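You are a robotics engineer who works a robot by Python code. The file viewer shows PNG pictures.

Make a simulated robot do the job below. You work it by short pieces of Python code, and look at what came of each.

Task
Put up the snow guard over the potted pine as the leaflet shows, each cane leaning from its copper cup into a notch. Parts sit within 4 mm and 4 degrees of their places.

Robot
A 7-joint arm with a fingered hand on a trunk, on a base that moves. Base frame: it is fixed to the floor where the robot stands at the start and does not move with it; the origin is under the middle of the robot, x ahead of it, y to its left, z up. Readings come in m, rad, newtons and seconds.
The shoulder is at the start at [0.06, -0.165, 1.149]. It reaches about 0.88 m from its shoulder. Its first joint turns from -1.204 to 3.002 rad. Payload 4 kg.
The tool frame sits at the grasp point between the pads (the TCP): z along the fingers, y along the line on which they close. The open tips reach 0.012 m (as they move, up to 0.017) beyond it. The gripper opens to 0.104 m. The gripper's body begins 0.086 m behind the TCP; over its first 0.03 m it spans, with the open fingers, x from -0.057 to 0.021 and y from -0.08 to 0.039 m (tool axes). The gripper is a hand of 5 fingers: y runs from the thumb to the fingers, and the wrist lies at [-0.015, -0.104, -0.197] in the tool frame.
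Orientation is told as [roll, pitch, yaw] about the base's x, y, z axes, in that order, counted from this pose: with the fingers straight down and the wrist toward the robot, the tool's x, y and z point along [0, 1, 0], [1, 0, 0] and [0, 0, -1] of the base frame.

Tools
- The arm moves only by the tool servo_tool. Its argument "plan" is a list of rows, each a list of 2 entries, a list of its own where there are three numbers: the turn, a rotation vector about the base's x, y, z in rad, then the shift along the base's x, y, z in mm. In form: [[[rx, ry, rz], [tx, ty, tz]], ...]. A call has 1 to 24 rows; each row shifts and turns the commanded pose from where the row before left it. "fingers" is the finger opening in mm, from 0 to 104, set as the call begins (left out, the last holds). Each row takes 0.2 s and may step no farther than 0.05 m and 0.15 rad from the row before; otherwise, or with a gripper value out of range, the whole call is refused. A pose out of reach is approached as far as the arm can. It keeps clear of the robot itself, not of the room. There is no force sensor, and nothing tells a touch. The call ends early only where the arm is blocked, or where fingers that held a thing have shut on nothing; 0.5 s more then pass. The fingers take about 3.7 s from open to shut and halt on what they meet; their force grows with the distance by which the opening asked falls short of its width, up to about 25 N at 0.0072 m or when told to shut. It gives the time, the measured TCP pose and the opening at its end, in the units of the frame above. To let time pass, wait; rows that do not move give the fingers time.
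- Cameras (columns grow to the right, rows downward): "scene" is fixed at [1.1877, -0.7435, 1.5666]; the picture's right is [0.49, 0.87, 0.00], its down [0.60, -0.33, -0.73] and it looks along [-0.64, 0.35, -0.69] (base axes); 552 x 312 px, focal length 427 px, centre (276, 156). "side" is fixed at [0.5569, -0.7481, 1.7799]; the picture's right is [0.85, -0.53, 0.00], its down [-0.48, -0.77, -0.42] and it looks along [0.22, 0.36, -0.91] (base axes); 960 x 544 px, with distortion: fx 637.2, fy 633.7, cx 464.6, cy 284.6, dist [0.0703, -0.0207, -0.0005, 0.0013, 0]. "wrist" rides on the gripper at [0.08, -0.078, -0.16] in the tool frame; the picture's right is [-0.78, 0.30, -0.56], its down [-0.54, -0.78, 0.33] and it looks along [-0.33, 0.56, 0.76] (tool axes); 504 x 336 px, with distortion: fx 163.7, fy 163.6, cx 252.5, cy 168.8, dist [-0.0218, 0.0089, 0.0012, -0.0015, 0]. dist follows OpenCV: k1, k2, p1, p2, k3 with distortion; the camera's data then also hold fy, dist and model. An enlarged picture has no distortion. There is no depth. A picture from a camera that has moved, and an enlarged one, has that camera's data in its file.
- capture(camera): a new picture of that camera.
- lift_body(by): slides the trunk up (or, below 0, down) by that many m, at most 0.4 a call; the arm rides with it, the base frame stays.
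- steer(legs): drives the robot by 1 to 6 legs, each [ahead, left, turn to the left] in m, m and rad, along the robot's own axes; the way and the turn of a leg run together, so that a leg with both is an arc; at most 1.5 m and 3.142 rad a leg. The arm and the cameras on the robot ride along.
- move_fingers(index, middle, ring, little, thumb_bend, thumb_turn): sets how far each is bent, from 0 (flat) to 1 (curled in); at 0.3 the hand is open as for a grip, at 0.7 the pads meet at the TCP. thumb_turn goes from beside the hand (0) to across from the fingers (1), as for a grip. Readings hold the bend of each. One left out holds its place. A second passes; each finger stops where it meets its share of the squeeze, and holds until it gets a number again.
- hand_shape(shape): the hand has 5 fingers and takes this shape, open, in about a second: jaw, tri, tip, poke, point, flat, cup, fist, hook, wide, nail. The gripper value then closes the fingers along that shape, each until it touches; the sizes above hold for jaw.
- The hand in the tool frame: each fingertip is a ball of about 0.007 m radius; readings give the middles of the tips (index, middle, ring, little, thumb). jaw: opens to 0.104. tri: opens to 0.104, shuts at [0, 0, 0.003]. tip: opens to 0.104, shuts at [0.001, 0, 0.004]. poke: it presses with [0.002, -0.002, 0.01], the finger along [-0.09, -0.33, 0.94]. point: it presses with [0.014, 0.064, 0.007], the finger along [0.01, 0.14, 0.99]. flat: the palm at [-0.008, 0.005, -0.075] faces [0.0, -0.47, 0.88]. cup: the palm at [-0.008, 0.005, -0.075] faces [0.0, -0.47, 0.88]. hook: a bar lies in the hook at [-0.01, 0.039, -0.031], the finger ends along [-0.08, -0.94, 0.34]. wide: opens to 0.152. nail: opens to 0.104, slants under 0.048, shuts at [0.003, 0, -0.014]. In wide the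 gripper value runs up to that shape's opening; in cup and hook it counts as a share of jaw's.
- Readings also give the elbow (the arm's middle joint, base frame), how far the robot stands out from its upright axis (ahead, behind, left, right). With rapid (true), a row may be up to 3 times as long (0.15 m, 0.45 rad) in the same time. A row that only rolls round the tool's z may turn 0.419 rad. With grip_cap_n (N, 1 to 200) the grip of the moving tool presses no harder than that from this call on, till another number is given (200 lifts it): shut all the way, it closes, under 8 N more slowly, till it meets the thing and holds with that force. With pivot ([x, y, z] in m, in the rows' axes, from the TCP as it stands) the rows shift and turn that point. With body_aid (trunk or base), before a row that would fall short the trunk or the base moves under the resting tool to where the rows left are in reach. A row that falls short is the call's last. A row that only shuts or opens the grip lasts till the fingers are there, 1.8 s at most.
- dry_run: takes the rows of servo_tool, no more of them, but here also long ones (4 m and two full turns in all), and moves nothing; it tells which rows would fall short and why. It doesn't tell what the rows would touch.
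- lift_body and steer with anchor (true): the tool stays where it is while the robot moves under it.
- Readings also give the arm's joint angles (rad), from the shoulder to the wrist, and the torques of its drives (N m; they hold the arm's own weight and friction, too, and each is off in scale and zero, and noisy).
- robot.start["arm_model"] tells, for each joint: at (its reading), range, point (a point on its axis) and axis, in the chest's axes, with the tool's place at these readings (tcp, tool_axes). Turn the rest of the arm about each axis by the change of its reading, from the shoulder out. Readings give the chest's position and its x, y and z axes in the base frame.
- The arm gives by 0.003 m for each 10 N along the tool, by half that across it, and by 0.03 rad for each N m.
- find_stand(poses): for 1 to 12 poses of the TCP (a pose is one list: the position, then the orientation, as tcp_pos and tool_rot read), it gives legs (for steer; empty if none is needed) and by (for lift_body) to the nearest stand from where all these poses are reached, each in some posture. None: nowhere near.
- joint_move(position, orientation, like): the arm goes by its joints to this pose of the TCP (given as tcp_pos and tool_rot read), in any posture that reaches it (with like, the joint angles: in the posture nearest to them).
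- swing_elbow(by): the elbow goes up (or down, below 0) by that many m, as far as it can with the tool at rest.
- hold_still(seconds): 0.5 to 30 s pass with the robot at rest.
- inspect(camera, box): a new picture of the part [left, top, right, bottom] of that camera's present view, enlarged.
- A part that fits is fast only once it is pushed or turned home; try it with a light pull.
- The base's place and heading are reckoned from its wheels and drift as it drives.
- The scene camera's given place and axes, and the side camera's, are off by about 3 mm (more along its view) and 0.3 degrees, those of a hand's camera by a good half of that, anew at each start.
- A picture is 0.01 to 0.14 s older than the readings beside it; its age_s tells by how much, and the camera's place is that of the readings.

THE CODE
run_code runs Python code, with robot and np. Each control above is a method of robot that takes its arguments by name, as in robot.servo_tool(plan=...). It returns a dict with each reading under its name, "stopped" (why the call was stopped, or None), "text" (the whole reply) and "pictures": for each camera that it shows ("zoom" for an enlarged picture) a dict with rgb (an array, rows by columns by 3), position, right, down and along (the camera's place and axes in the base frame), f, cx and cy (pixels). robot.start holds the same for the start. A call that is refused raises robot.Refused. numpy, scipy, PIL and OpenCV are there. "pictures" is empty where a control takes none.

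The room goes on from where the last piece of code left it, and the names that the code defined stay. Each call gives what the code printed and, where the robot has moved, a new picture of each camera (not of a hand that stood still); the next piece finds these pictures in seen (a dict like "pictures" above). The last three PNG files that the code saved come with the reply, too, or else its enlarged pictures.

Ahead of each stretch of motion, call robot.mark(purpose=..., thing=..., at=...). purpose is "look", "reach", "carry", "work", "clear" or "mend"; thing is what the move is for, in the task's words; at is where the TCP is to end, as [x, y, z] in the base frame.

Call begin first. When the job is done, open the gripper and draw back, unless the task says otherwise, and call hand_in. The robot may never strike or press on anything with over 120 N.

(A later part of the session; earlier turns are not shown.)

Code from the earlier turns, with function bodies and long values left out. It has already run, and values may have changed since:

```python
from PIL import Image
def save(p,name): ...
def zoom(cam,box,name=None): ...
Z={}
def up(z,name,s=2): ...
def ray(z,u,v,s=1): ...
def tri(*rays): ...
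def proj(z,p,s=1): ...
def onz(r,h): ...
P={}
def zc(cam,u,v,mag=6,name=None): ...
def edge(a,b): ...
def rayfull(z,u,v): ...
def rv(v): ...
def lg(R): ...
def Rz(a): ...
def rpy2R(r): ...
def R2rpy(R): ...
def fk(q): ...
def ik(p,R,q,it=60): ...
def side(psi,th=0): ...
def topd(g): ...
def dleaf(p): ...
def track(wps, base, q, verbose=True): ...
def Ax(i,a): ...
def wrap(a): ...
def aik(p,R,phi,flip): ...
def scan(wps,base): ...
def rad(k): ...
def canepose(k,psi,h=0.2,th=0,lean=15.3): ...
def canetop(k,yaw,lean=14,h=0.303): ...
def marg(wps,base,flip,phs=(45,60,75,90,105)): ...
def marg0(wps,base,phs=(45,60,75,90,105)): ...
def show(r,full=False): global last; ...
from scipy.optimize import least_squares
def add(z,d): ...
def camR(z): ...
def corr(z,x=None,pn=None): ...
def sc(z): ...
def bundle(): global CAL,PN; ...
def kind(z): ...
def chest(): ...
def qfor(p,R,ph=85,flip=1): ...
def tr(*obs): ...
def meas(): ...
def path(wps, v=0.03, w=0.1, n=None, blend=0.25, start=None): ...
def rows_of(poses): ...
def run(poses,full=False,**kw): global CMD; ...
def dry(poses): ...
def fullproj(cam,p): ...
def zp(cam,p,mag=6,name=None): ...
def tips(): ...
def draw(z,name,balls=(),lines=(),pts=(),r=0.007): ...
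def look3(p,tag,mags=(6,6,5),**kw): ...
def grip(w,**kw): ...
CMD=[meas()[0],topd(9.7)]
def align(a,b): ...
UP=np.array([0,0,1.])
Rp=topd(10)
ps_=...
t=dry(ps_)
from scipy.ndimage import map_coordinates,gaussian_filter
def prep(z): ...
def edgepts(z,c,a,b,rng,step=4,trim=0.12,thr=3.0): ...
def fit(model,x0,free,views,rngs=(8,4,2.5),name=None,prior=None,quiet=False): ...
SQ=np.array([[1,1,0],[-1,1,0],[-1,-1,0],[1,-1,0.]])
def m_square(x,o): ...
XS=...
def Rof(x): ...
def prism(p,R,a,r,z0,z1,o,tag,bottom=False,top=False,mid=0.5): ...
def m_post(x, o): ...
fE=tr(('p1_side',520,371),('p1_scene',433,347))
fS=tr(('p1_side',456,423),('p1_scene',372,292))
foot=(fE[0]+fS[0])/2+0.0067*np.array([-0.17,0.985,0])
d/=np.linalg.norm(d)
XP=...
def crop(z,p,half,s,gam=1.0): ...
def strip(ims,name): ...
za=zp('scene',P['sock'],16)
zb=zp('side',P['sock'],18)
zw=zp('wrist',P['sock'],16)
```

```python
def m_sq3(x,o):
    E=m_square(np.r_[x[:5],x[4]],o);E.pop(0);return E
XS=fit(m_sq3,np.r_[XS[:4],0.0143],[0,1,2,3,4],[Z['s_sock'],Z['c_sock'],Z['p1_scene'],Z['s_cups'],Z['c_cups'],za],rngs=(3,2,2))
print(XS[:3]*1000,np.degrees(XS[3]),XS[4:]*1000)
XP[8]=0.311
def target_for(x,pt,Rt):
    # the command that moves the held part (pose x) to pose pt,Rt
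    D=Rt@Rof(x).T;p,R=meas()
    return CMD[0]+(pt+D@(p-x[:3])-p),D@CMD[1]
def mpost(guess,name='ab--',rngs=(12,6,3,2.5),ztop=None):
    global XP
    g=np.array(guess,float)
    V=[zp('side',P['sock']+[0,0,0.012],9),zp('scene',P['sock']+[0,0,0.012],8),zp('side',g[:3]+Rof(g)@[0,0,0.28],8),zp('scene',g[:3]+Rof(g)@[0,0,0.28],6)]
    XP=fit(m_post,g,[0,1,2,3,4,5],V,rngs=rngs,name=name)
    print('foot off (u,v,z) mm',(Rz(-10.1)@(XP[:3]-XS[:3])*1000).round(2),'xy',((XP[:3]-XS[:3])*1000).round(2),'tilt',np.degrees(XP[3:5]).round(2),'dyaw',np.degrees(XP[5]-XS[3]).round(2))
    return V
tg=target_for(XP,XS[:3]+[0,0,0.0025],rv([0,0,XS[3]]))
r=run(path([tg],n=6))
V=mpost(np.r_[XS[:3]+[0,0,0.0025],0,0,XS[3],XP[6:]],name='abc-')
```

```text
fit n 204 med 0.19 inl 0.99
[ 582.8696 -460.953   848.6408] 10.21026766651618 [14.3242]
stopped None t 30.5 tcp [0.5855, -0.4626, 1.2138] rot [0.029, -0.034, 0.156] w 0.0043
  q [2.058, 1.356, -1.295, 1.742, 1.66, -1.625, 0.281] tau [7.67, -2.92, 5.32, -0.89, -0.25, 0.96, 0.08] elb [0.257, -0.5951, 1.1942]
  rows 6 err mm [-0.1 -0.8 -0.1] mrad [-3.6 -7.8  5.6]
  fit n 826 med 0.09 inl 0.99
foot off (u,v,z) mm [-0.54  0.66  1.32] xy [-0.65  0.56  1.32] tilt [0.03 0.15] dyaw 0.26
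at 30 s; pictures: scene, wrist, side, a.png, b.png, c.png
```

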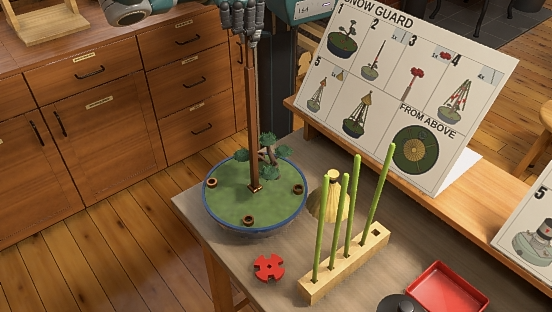

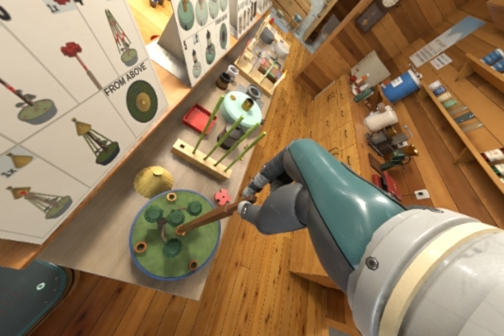

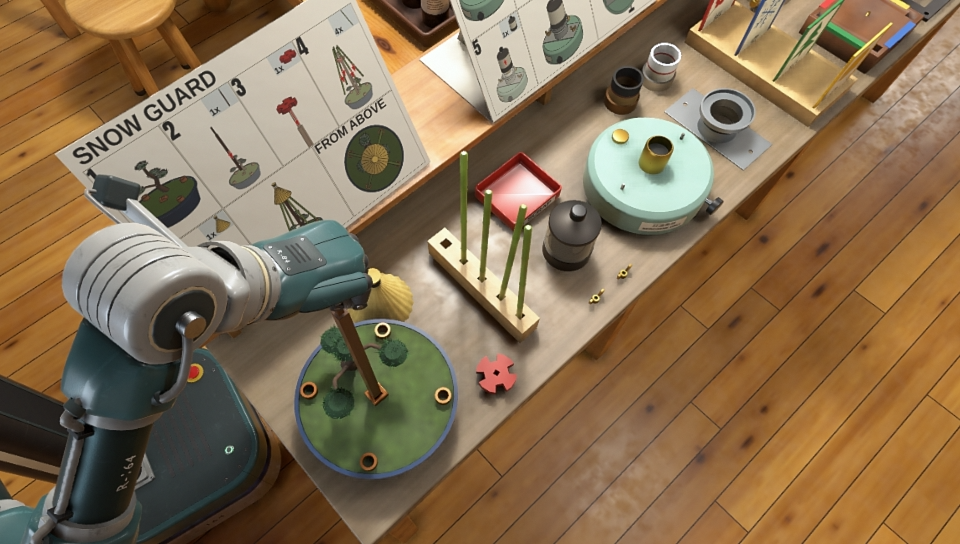

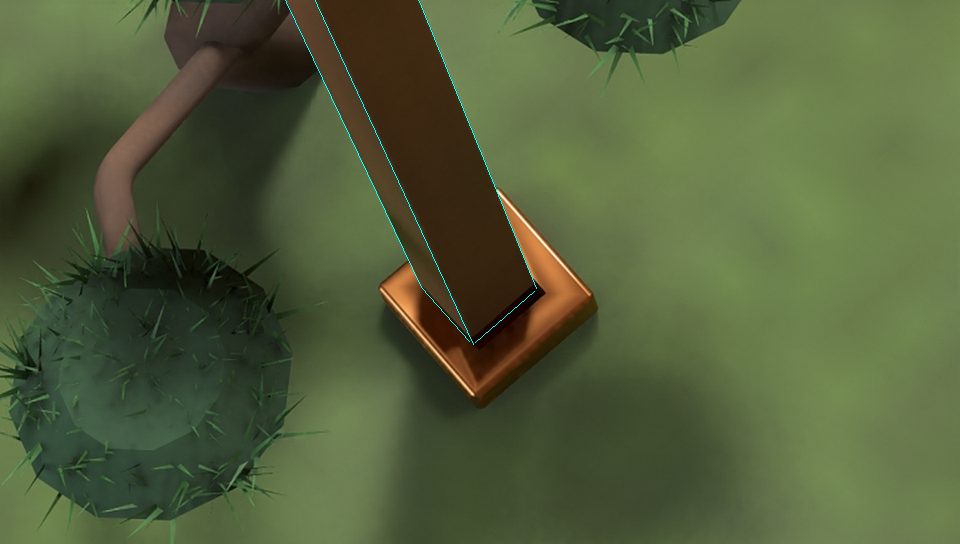

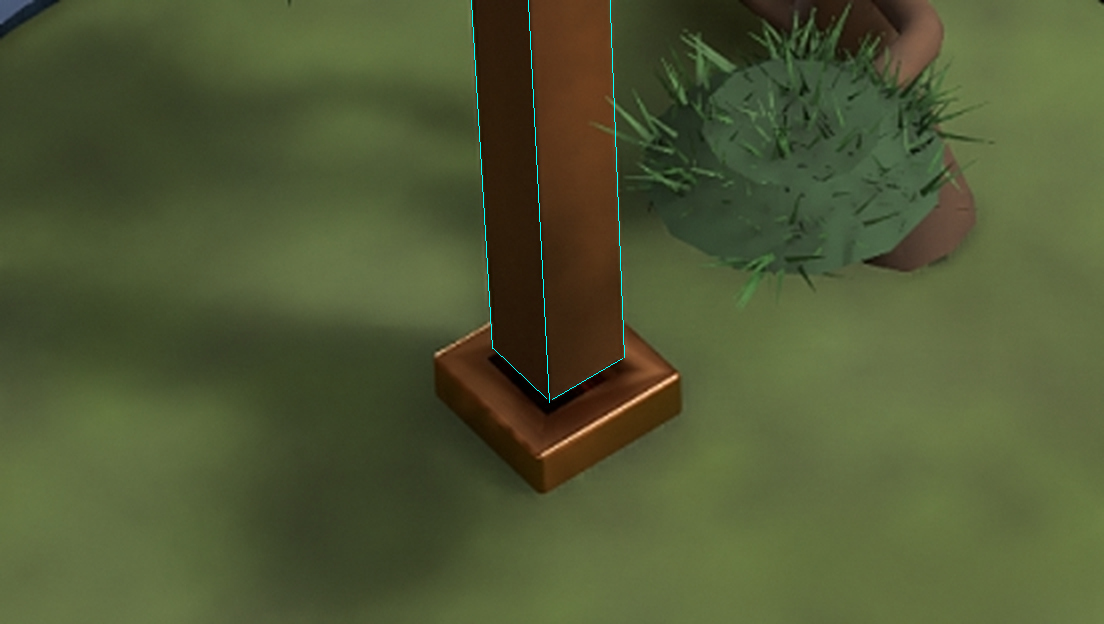

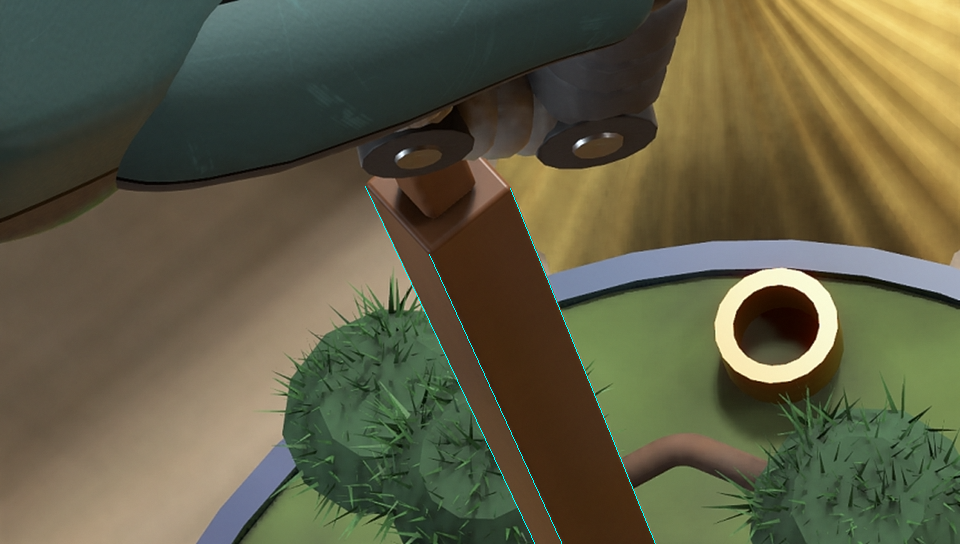

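```python
def nudge(dmm,n=2,w=(0,0,0),**kw):
    return run(path([(CMD[0]+np.array(dmm)/1000,rv(w)@CMD[1])],n=n),**kw)
r=nudge([0.65,-0.56,0])
g=XP.copy();g[:2]+=[0.0004,-0.0003]
V=mpost(g,name='ab--',rngs=(8,4,2.5))
```

```text
stopped None t 30.9 tcp [0.5855, -0.4626, 1.2139] rot [0.029, -0.034, 0.156] w 0.0043
  q [2.058, 1.356, -1.295, 1.742, 1.66, -1.625, 0.281] tau [8.2, -2.92, 5.05, -1.32, -0.17, 0.88, 0.03] elb [0.257, -0.5951, 1.1942]
  rows 2 err mm [-0.7 -0.3 -0. ] mrad [-3.6 -7.8  5.6]
  fit n 173 med 0.54 inl 0.61
foot off (u,v,z) mm [-0.17 -0.16 -0.65] xy [-0.14 -0.19 -0.65] tilt [-0.58  0.28] dyaw -0.3
at 31 s; pictures: scene, wrist, side, a.png, b.png
```

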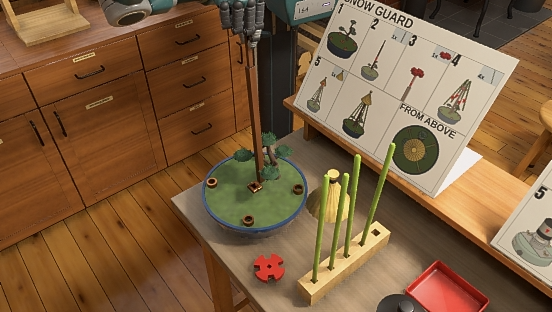

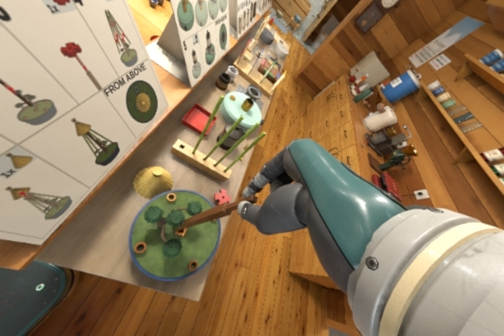

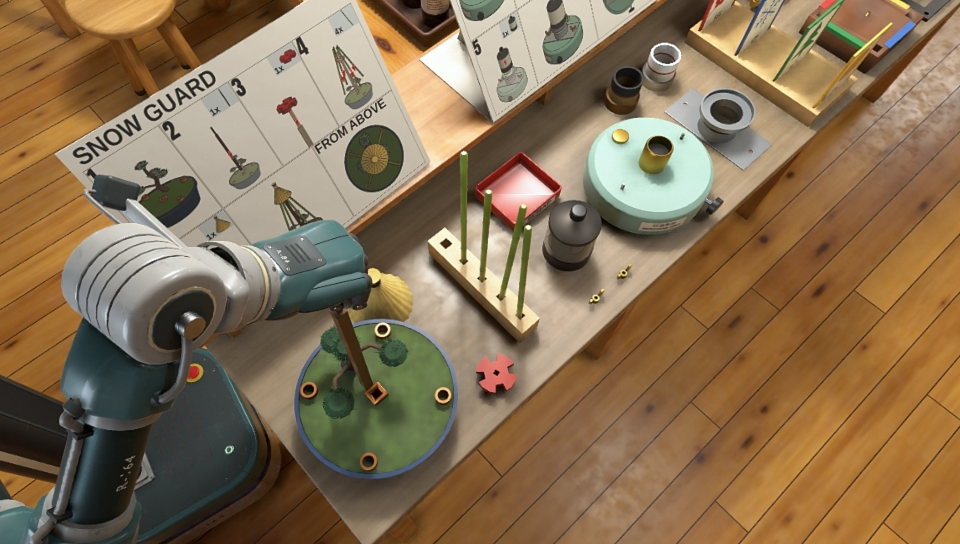

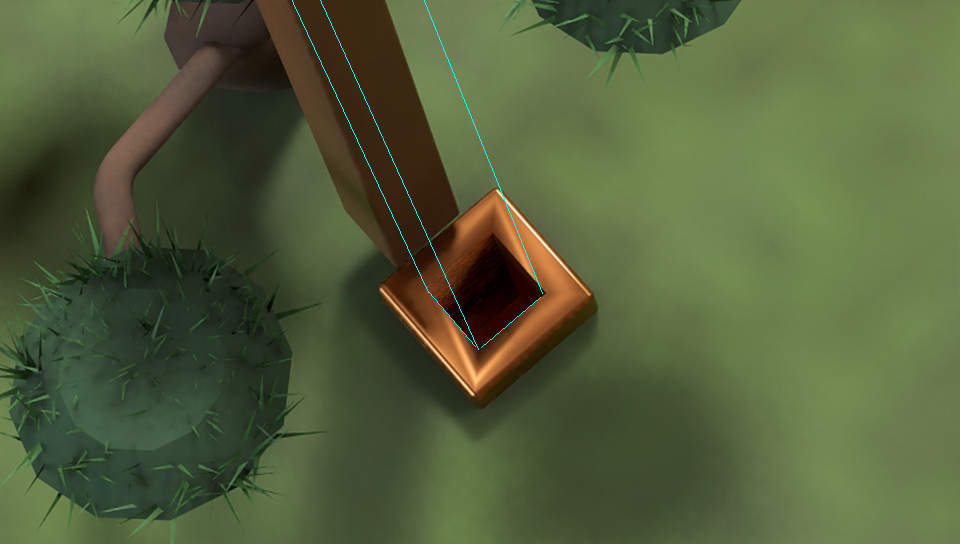

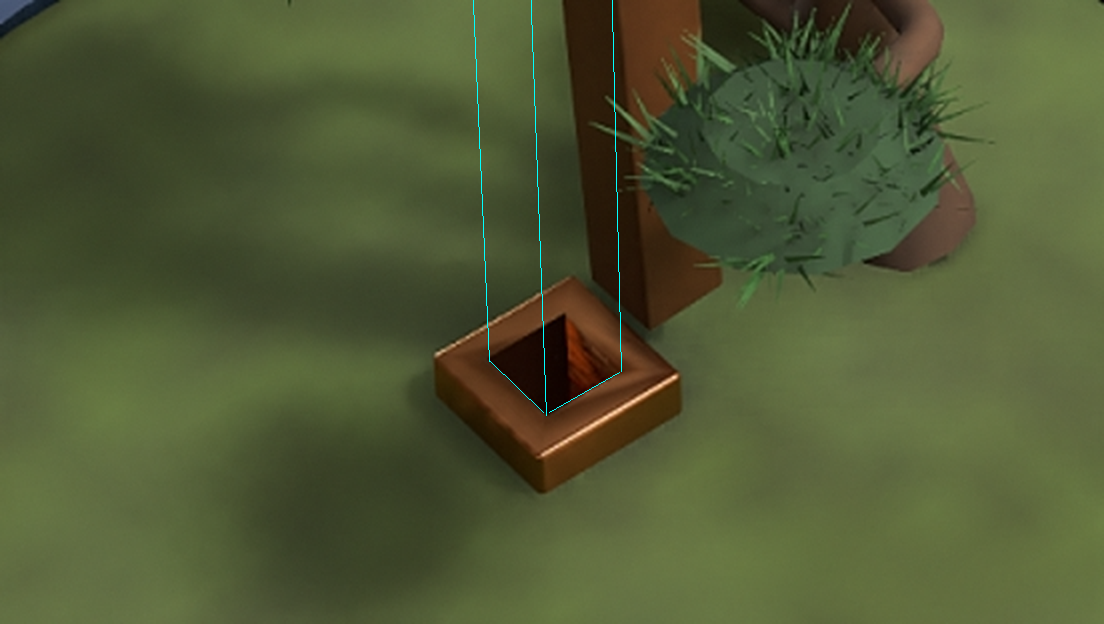

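```python
fE=tr_=tri(ray(corr(V[0]),459,213),ray(corr(V[1]),649,330,2));print(fE)
g=XP.copy();g[:3]=fE[0]+Rz(10)@[-0.0067,0.0067,0];d=meas()[0]-[0.002,0,0]-g[:3];d/=np.linalg.norm(d);g[3:6]=[-d[1],d[0],XS[3]]
V=mpost(g,name='ab--',rngs=(8,4,2.5))
Z['g8']=zp('wrist',meas()[0],6,'c.png')
print(robot.capture(camera='side')['text'])
```

```text
(array([ 0.5855, -0.4476,  0.8511]), np.float64(0.42))
  fit n 711 med 0.12 inl 0.97
foot off (u,v,z) mm [-1.76 19.75 -0.47] xy [-5.2  19.13 -0.47] tilt [2.97 0.87] dyaw 0.26
taken
at 31 s; pictures: a.png, b.png, c.png
```

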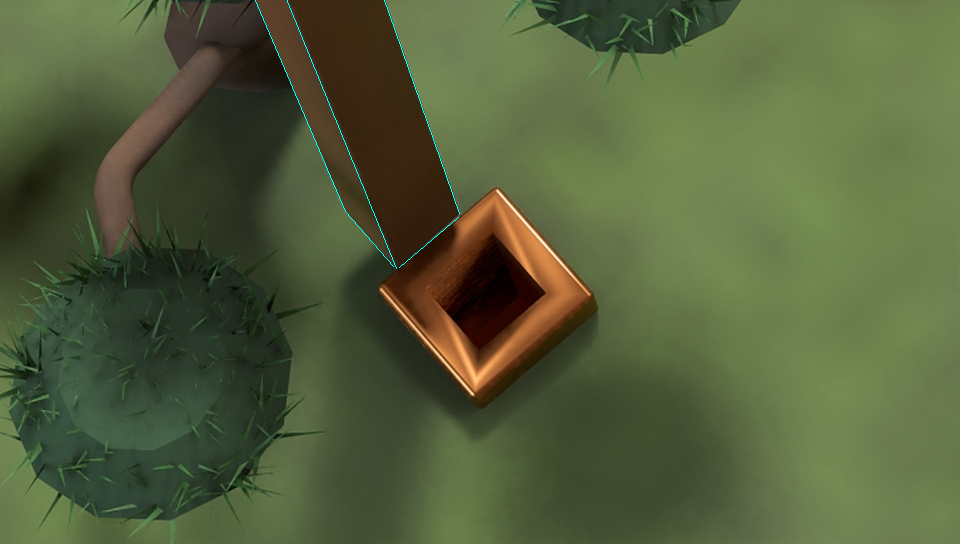

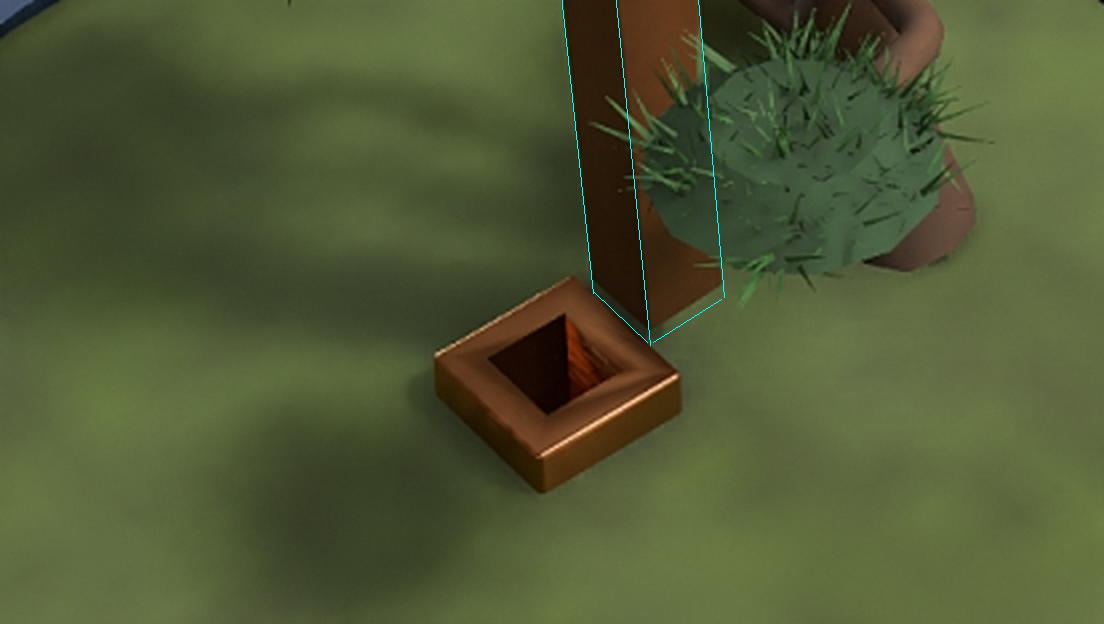

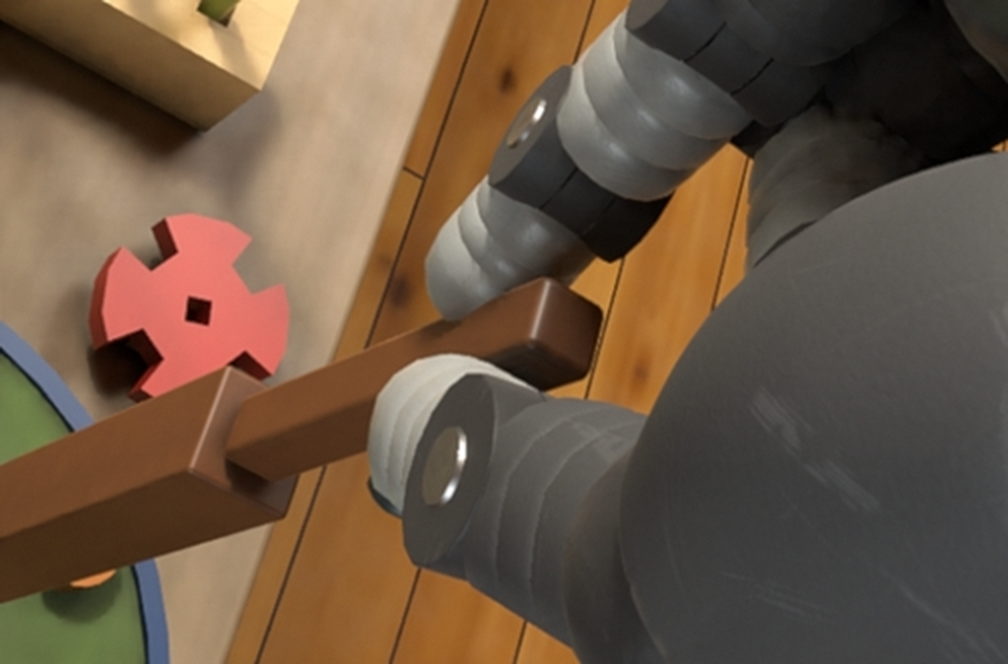

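```python
def gradmag(z):
    if '_gm' not in z:
        a=np.asarray(z['rgb'],float)
        z['_gm']=[np.stack([gaussian_filter(a[:,:,i],2.0,order=o) for i in range(3)]) for o in ((0,1),(1,0))]
    return z['_gm']
def score(model,x,views,cams):
    s=0
    for z,c in zip(views,cams):
        gx,gy=gradmag(z);H,W=gx.shape[1:]
        for key,(a,b,w) in model(x,c['position']).items():
            A,B=proj(c,a),proj(c,b);L=np.linalg.norm(B-A)
            if L<5: continue
            t=(B-A)/L;Q=(A+np.arange(0,L,4)[:,None]*t).round().astype(int);Q=Q[(Q[:,0]>=0)&(Q[:,0]<W)&(Q[:,1]>=0)&(Q[:,1]<H)]
            if len(Q): s+=w*np.minimum(np.linalg.norm(-t[1]*gx[:,Q[:,1],Q[:,0]]+t[0]*gy[:,Q[:,1],Q[:,0]],axis=0),6).sum()
    return s
LF=0.3632
def swing(name=None,ur=np.arange(-6,6.1,1.5),vr=np.arange(-26,26.1,1.0)):
    global XP
    p=meas()[0];top=p+TOPOFF
    V=[zp('side',P['sock']+[0,0,0.03],9),zp('scene',P['sock']+[0,0,0.02],8),zp('side',p-[0,0,0.08],8),zp('scene',p-[0,0,0.08],6)]
    cams=[corr(z) for z in V];best=(-1,None)
    for u in ur:
        for v in vr:
            o=Rz(10.1)@[u/1000,v/1000,0];g=XP.copy();g[:3]=top+o-[0,0,np.sqrt(LF**2-o@o)];g[3:6]=[o[1]/LF,-o[0]/LF,XS[3]]
            s=score(m_post,g,V[:2],cams[:2])
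            if s>best[0]: best=(s,g)
    XP=fit(m_post,best[1],[0,1,2,3,4,5],V,rngs=(6,3,2.5),name=name,quiet=True)
    print(last['time'],'age',[z['age_s'] for z in V[:2]],'foot uvz',(Rz(-10.1)@(XP[:3]-XS[:3])*1000).round(2),'tilt',np.degrees(XP[3:5]).round(2),'dyaw',np.degrees(XP[5]-XS[3]).round(2),'top uv',(Rz(-10.1)@(XP[:3]+Rof(XP)@[0,0,LF-0.004]-XS[:3])*1000).round(2))
    return V
TOPOFF=XP[:3]+Rof(XP)@[0,0,LF]-meas()[0];TOPOFF[2]=0;print(TOPOFF)
for dt in (2,0.7,0.7,0.7):
    last=robot.hold_still(seconds=dt);V=swing('ab--')
```

```text
[-0.0023  0.0019  0.    ]
32.9 age [0.052, 0.038] foot uvz [-5.59 22.29  7.61] tilt [3.07 1.56] dyaw -0.92 top uv [  0.67   1.61 366.15]
33.6 age [0.051, 0.037] foot uvz [ 1.13 10.52  1.05] tilt [1.61 0.14] dyaw -3.13 top uv [  0.23   0.46 360.11]
34.3 age [0.051, 0.037] foot uvz [-5.45  9.58  2.44] tilt [1.25 1.15] dyaw -3.21 top uv [  0.3    0.6  361.48]
35.0 age [0.05, 0.036] foot uvz [-0.54  9.02  1.93] tilt [1.32 0.36] dyaw -3.18 top uv [  0.26   0.5  361.03]
at 35 s; pictures: scene, wrist, side, a.png, b.png
```

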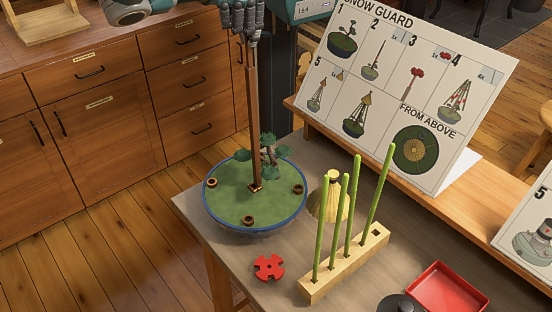

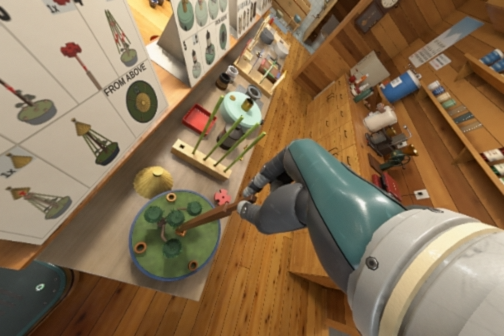

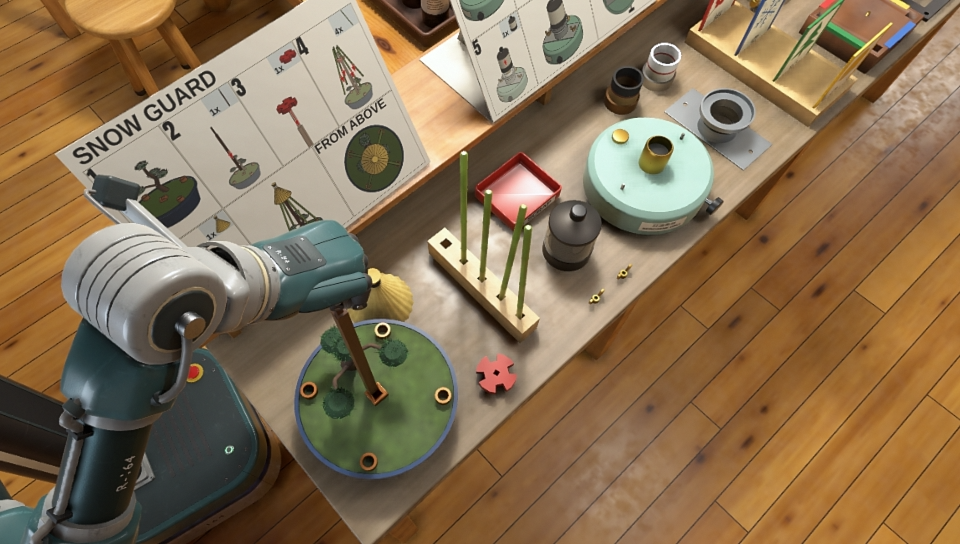

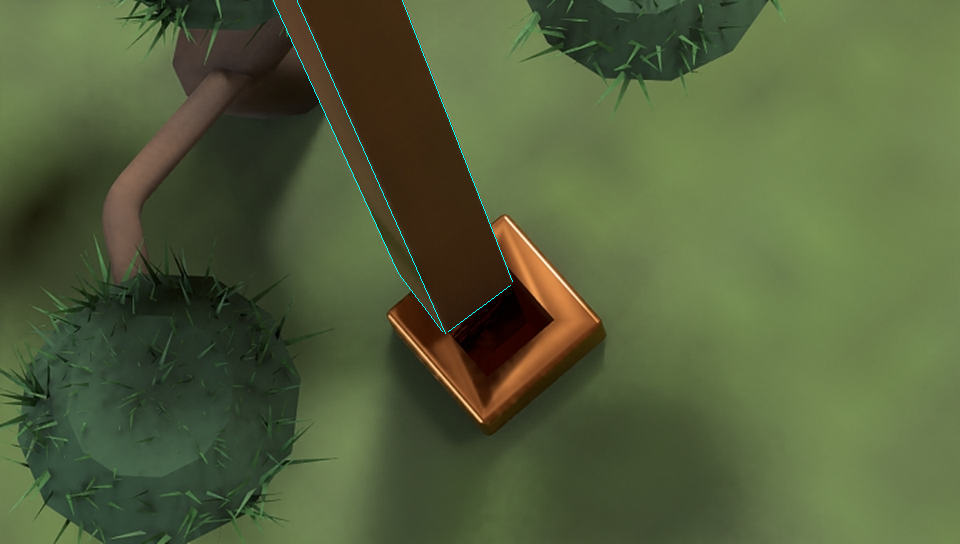

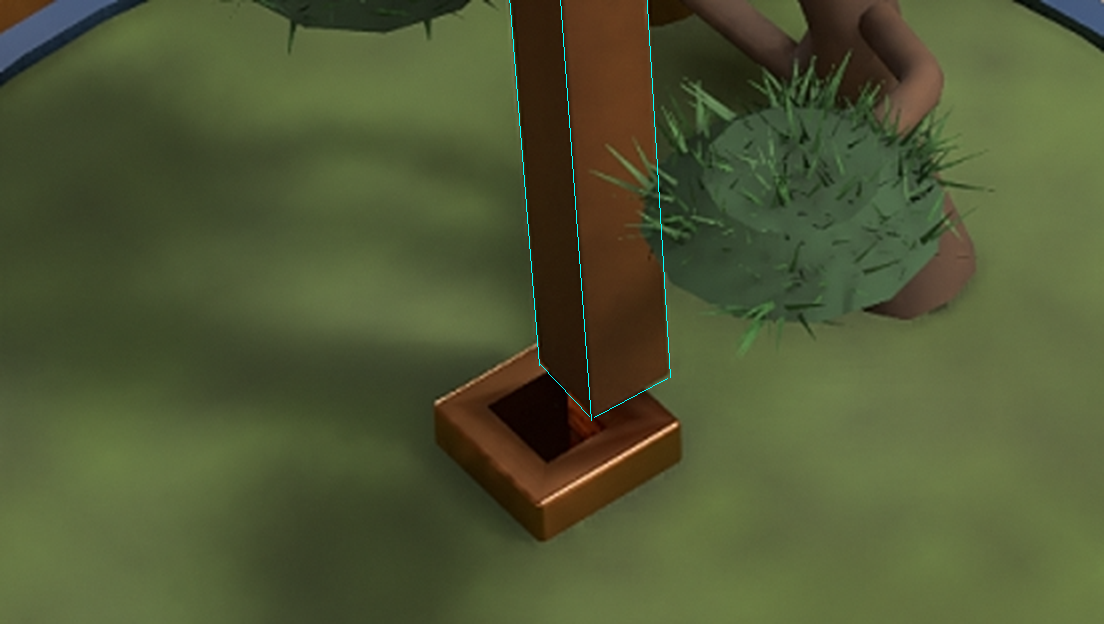

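```python
for i in range(9):
    last=robot.servo_tool(plan=[[[0,0,0],[0,0,0]]]);V=swing('ab--',ur=np.arange(-9,9.1,1.5),vr=np.arange(-16,26.1,1.0));print('    ',last['grip_width'],last['fingertips'][0],last['fingertips'][4],last['tcp_pos'])
Z['g9']=zp('wrist',meas()[0],6,'c.png')
```

```text
35.3 age [0.05, 0.036] foot uvz [-3.61 11.86  3.46] tilt [1.68 0.93] dyaw -3.27 top uv [  0.25   0.45 362.46]
     0.0038 [0.0019, 0.0094, 0.0045] [0.0003, -0.0093, 0.0028] [0.5854, -0.4627, 1.2139]
35.6 age [0.049, 0.036] foot uvz [-3.54  6.17  2.77] tilt [0.78 0.76] dyaw -3.2 top uv [  0.28   0.53 361.9 ]
     0.0038 [0.0019, 0.0094, 0.0045] [0.0003, -0.0093, 0.0028] [0.5854, -0.4627, 1.2139]
35.9 age [0.049, 0.035] foot uvz [-1.21 12.89  2.63] tilt [1.92 0.57] dyaw -3.26 top uv [  0.22   0.41 361.61]
     0.0038 [0.0019, 0.0094, 0.0045] [0.0003, -0.0093, 0.0028] [0.5854, -0.4627, 1.2139]
36.4 age [0.049, 0.035] foot uvz [-1.59  8.23  2.5 ] tilt [1.16 0.51] dyaw -3.08 top uv [  0.27   0.52 361.62]
     0.0038 [0.0019, 0.0094, 0.0045] [0.0003, -0.0093, 0.0028] [0.5854, -0.4627, 1.2139]
36.7 age [0.048, 0.035] foot uvz [-8.35 17.95  7.29] tilt [2.88 1.85] dyaw -0.42 top uv [ -0.13  -1.84 365.85]
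     0.0043 [0.0019, 0.0094, 0.0045] [0.0003, -0.0093, 0.0028] [0.5854, -0.4627, 1.2139]
37.0 age [0.048, 0.034] foot uvz [-6.83  4.99  3.13] tilt [0.56 1.27] dyaw -0.6 top uv [  0.41   0.16 362.23]
     0.0043 [0.0019, 0.0094, 0.0045] [0.0003, -0.0093, 0.0028] [0.5855, -0.4627, 1.2139]
37.3 age [0.048, 0.034] foot uvz [-8.76 11.32  2.44] tilt [1.48 1.75] dyaw -0.6 top uv [  0.42   0.26 361.35]
     0.0043 [0.0019, 0.0094, 0.0045] [0.0013, -0.0089, 0.0013] [0.5854, -0.4627, 1.2139]
37.6 age [0.047, 0.034] foot uvz [-7.31 13.89  6.56] tilt [2.25 1.57] dyaw -0.18 top uv [ -0.07  -1.7  365.35]
     0.0043 [0.0019, 0.0094, 0.0045] [0.0013, -0.0089, 0.0013] [0.5854, -0.4627, 1.2139]
37.9 age [0.047, 0.033] foot uvz [-7.42  9.23  2.85] tilt [1.2  1.48] dyaw -0.6 top uv [  0.42   0.22 361.85]
     0.0043 [0.0019, 0.0094, 0.0045] [0.0013, -0.0089, 0.0013] [0.5854, -0.4627, 1.2139]
at 38 s; pictures: scene, wrist, side, a.png, b.png, c.png
```

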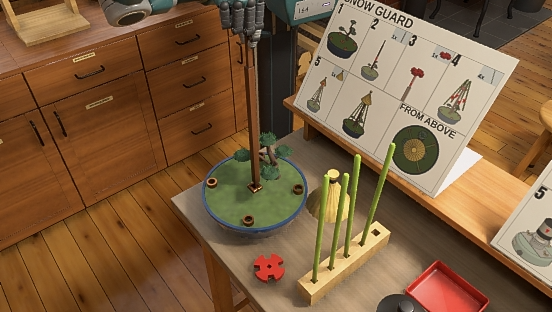

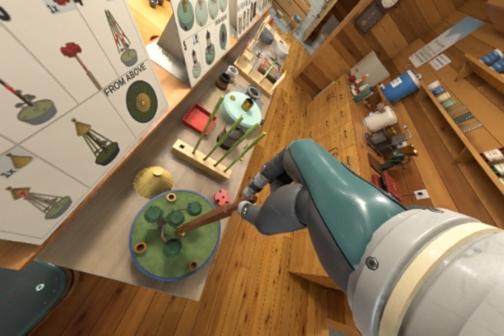

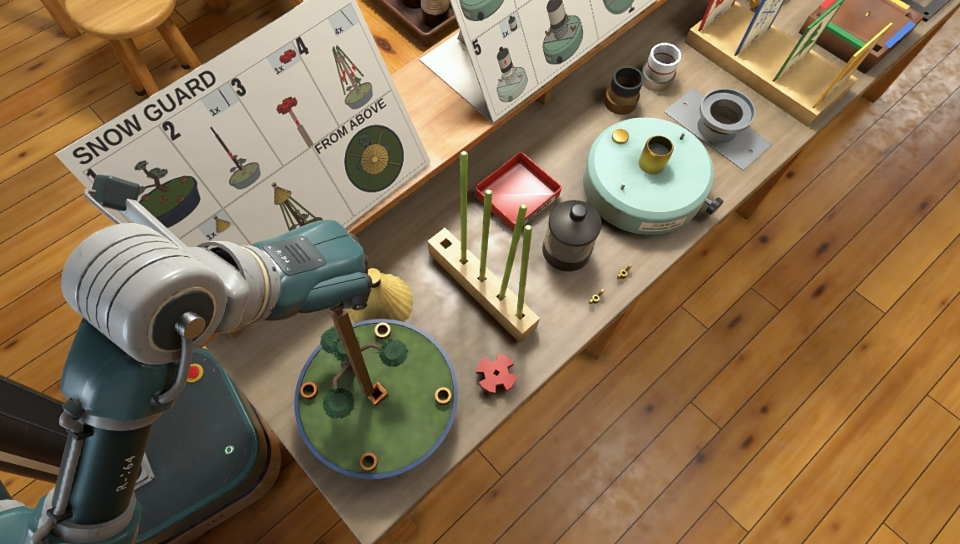

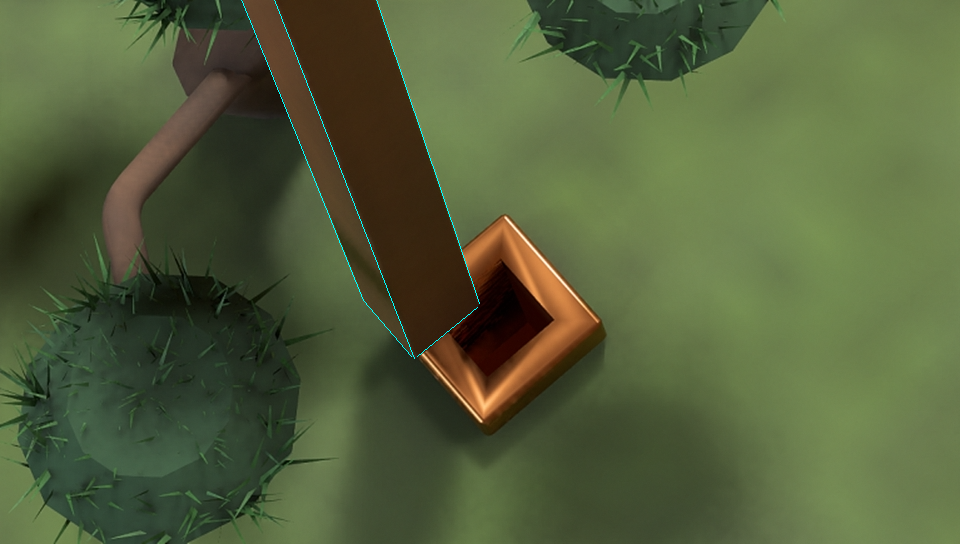

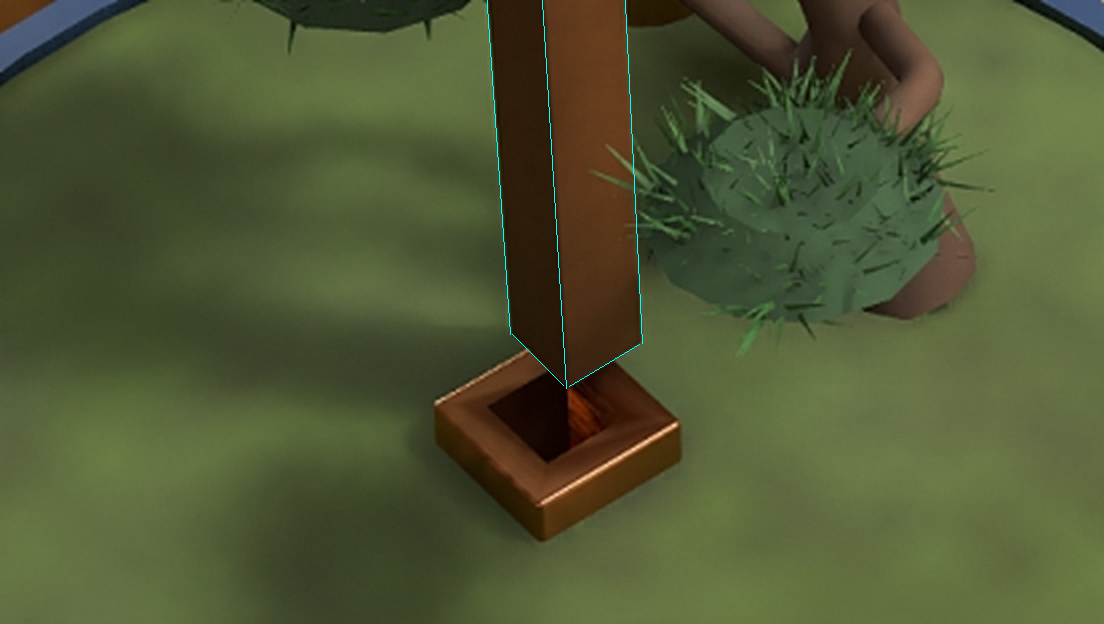

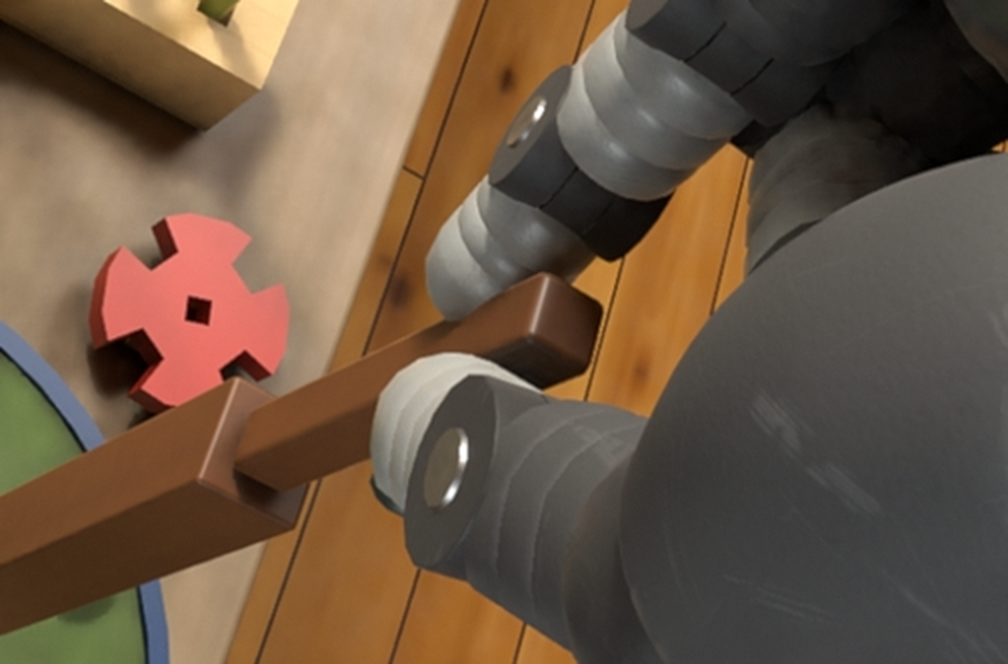

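```python
for dt in (8,0.55,0.6,0.8,3,0.55,0.8):
    last=robot.hold_still(seconds=dt);V=swing('ab--',ur=np.arange(-12,9.1,1.5),vr=np.arange(-6,22.1,1.0));print('    ',last['grip_width'],last['fingertips'][0],last['fingertips'][4],last['tcp_pos'])
Z['g10']=zp('wrist',meas()[0],6,'c.png')
```

```text
45.9 age [0.04, 0.026] foot uvz [-2.22  9.62  2.61] tilt [1.36 0.65] dyaw -2.59 top uv [  0.29   0.49 361.68]
     0.0036 [0.0019, 0.0094, 0.0045] [0.001, -0.0085, 0.0026] [0.5854, -0.4627, 1.2139]
46.5 age [0.039, 0.025] foot uvz [-3.65  9.65  2.47] tilt [1.32 0.88] dyaw -2.57 top uv [  0.31   0.52 361.53]
     0.0036 [0.0019, 0.0094, 0.0045] [0.001, -0.0085, 0.0026] [0.5854, -0.4627, 1.2139]
47.1 age [0.038, 0.025] foot uvz [-5.87  7.59  2.19] tilt [0.99 1.19] dyaw -0.43 top uv [  0.41   0.19 361.26]
     0.0043 [0.0019, 0.0094, 0.0045] [-0.0002, -0.0087, 0.0033] [0.5854, -0.4627, 1.2139]
47.9 age [0.038, 0.024] foot uvz [-9.79  8.22  2.35] tilt [0.98 1.83] dyaw -0.54 top uv [  0.41   0.19 361.32]
     0.0043 [0.0019, 0.0094, 0.0045] [-0.0002, -0.0087, 0.0033] [0.5854, -0.4627, 1.2139]
50.9 age [0.035, 0.054] foot uvz [-7.81  8.52  2.67] tilt [1.08 1.52] dyaw -0.53 top uv [  0.41   0.16 361.68]
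     0.0043 [0.0019, 0.0094, 0.0045] [-0.0002, -0.0087, 0.0033] [0.5854, -0.4627, 1.2139]
51.5 age [0.034, 0.054] foot uvz [0.45 9.08 2.56] tilt [1.36 0.21] dyaw -2.47 top uv [  0.28   0.44 361.66]
     0.0036 [0.0019, 0.0094, 0.0045] [0.0008, -0.009, 0.0034] [0.5855, -0.4627, 1.2139]
52.3 age [0.034, 0.053] foot uvz [-2.84  9.35  2.96] tilt [1.3  0.74] dyaw -2.53 top uv [  0.3    0.5  362.04]
     0.0036 [0.0019, 0.0094, 0.0045] [0.0008, -0.009, 0.0034] [0.5854, -0.4627, 1.2139]
at 52 s; pictures: scene, wrist, side, a.png, b.png, c.png
```

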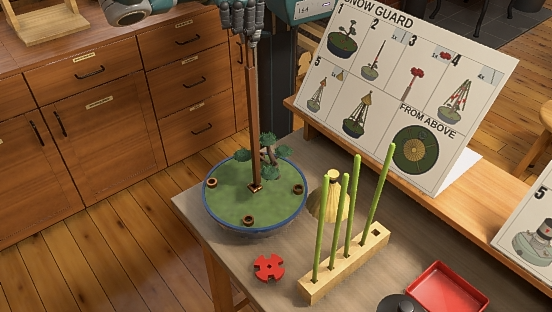

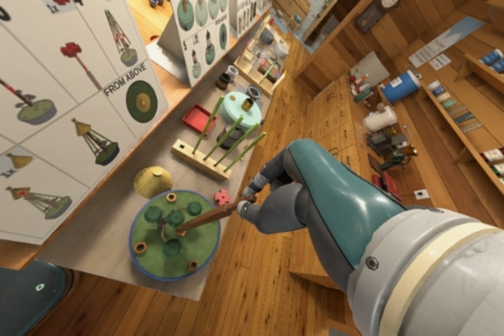

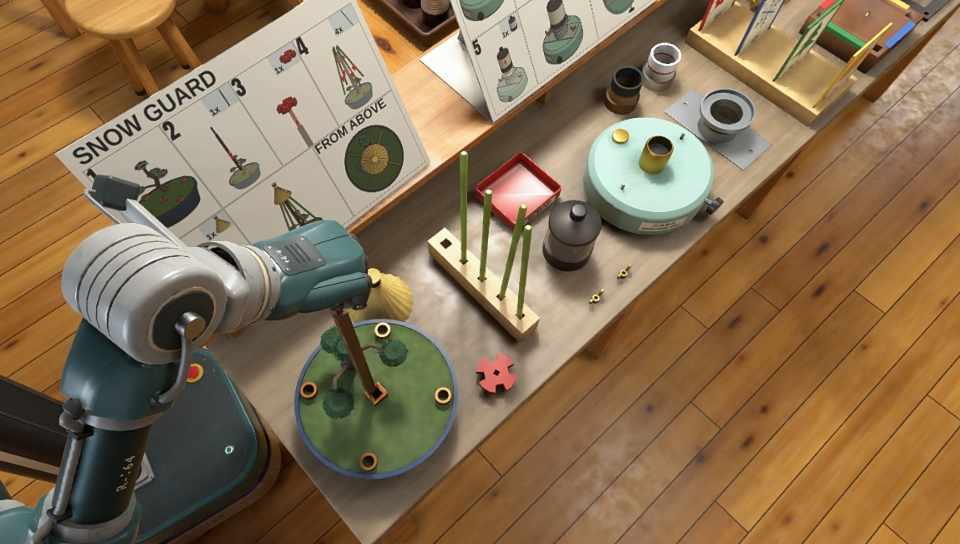

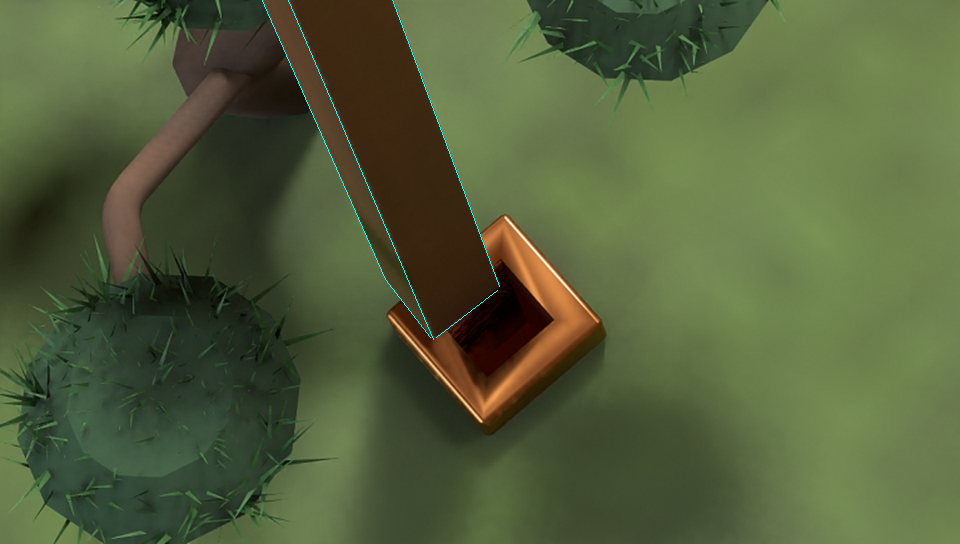

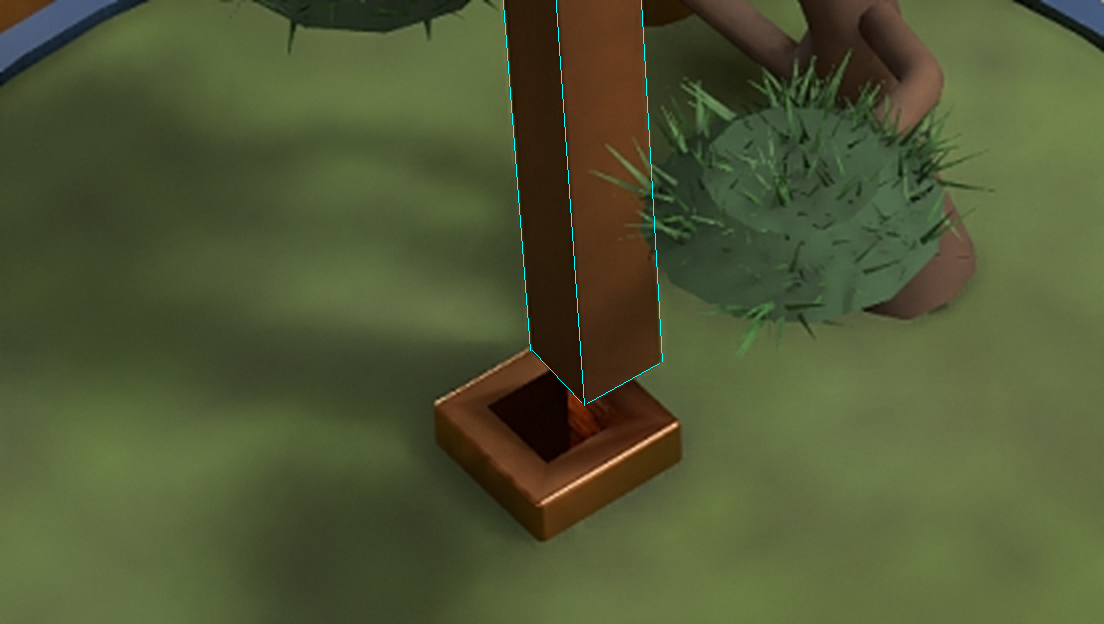

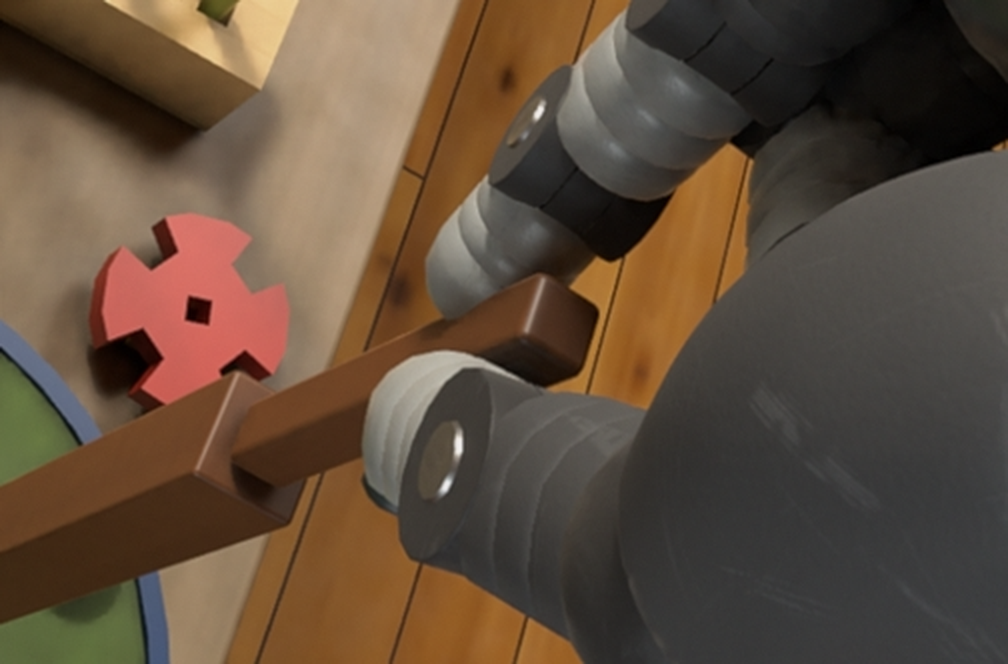

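```python
UV=Rz(10.2)
def smooth(fn,n):
    return [fn(0.5-0.5*np.cos(np.pi*i/n)) for i in range(1,n+1)]
def tiltR(au,av):
    # top leans toward +u by au deg and toward -v by av deg
    return rv(UV@np.radians([av,au,0]))
def glide(p1,R1,n,**kw):
    p0,R0_=CMD;w=lg(R1@R0_.T);return run(smooth(lambda s:(p0+(np.array(p1)-p0)*s,rv(w*s)@R0_),n),**kw)
# pivot (axis point LF above the foot) now, and the command offset to it
piv=XS[:3]+UV@[0.00035,0.0003,0.0026+LF-0.0002]
COFF=CMD[0]-piv;RH0=Rz(1.5)@rv(UV@np.radians([-1.37/0.7,-0.85/0.7,0]))@CMD[1];print(COFF,R2rpy(RH0))
robot.mark(purpose='work',thing='post',at=[0.583,-0.461,1.18])
A=6.5
p0,R0_=CMD;w=lg(tiltR(A/0.75,A/0.75)@RH0@R0_.T)
def f1(s): return (XS[:3]+UV@[-0.003*s,0.003*s,0.0026+0.003*min(1,3*s)]+tiltR(A*s,A*s)@[0,0,LF]+COFF,rv(w*s)@R0_)
ps_=smooth(f1,16);t=dry(ps_)
def swing(name=None,ur=np.arange(-20,20.1,2),vr=np.arange(-20,20.1,2),cams_=('side','scene'),fixL=False):
    global XP
    p=meas()[0];top=p+TOPOFF
    V=[zp(c,P['sock']+[0,0,0.02],{'side':9,'scene':8,'wrist':7}[c]) for c in cams_];nv=len(V);V.append(zp('scene',p-[0.01,-0.007,0.08],6))
    cams=[corr(z) for z in V];best=(-1,None)
    for u in ur:
        for v in vr:
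            f=XS[:3]+UV@[u/1000,v/1000,0];d=top-f;d[2]=np.sqrt(LF**2-d[:2]@d[:2]);g=XP.copy();g[:3]=top-d;g[3:5]=lg(align(UP,d/LF))[:2];g[5]=XS[3]
            s=score(m_post,g,V[:nv],cams[:nv])
            if s>best[0]: best=(s,g)
    XP=fit(m_post,best[1],[0,1,2,3,4,5],V,rngs=(7,4,2.5),name=name,quiet=True)
    R=Rof(XP);low=XP[:3]+R@[0.007,-0.007,0];tl=np.degrees(UV.T@[XP[3],XP[4],0])
    print(last['time'],last['grip_width'],'foot uvz',(UV.T@(XP[:3]-XS[:3])*1000).round(2),'lean u,-v',tl[[1,0]].round(2),'dyaw',np.degrees(XP[5]-XS[3]).round(2),'low z %.2f'%((low-XS[:3])[2]*1000),'radial %.2f'%((XP[:3]-XS[:3])@R[:,2]*1000),'tcp radial %.2f'%((np.linalg.norm(top-XS[:3])-LF)*1000))
    return V
if 'every row' in t:
    r=run(ps_,1)
    V=swing('abc')
```

```text
[ 0.0031 -0.0017 -0.0003] [ 0.0001 -0.049   0.1777]
16 every row is in reach
stopped None t 55.7 tcp [0.6291, -0.4908, 1.2126] rot [0.145, 0.097, 0.179] w 0.0042
  q [2.063, 1.208, -1.381, 1.375, 1.731, -1.686, 0.12] tau [10.49, -3.77, 5.12, -0.15, 0.01, 0.84, 0.06] elb [0.2995, -0.5755, 1.219]
  tips [[0.0019, 0.0094, 0.0045], [-0.0092, -0.0014, -0.0594], [-0.0251, -0.0041, -0.0661], [-0.0371, -0.0054, -0.0702], [0.0004, -0.0087, 0.0028]] bend [0.67, 1.0, 1.0, 1.0, 0.68, 1.0] base [0.1196, -0.0983, -0.002] chest [0.1246, -0.1046, 1.1487] [[1.0, -0.0018, -0.002], [0.0018, 1.0, 0.004], [0.002, -0.0041, 1.0]]
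  rows 16 err mm [-1.   2.6  0.1] mrad [-5.5 -6.4 -2.1]
55.7 0.0042 foot uvz [ -4.34 -12.93   6.99] lean u,-v [6.72 3.96] dyaw 2.14 low z 5.67 radial 7.30 tcp radial 4.46
at 56 s; pictures: scene, wrist, side, a.png, b.png, c.png
```

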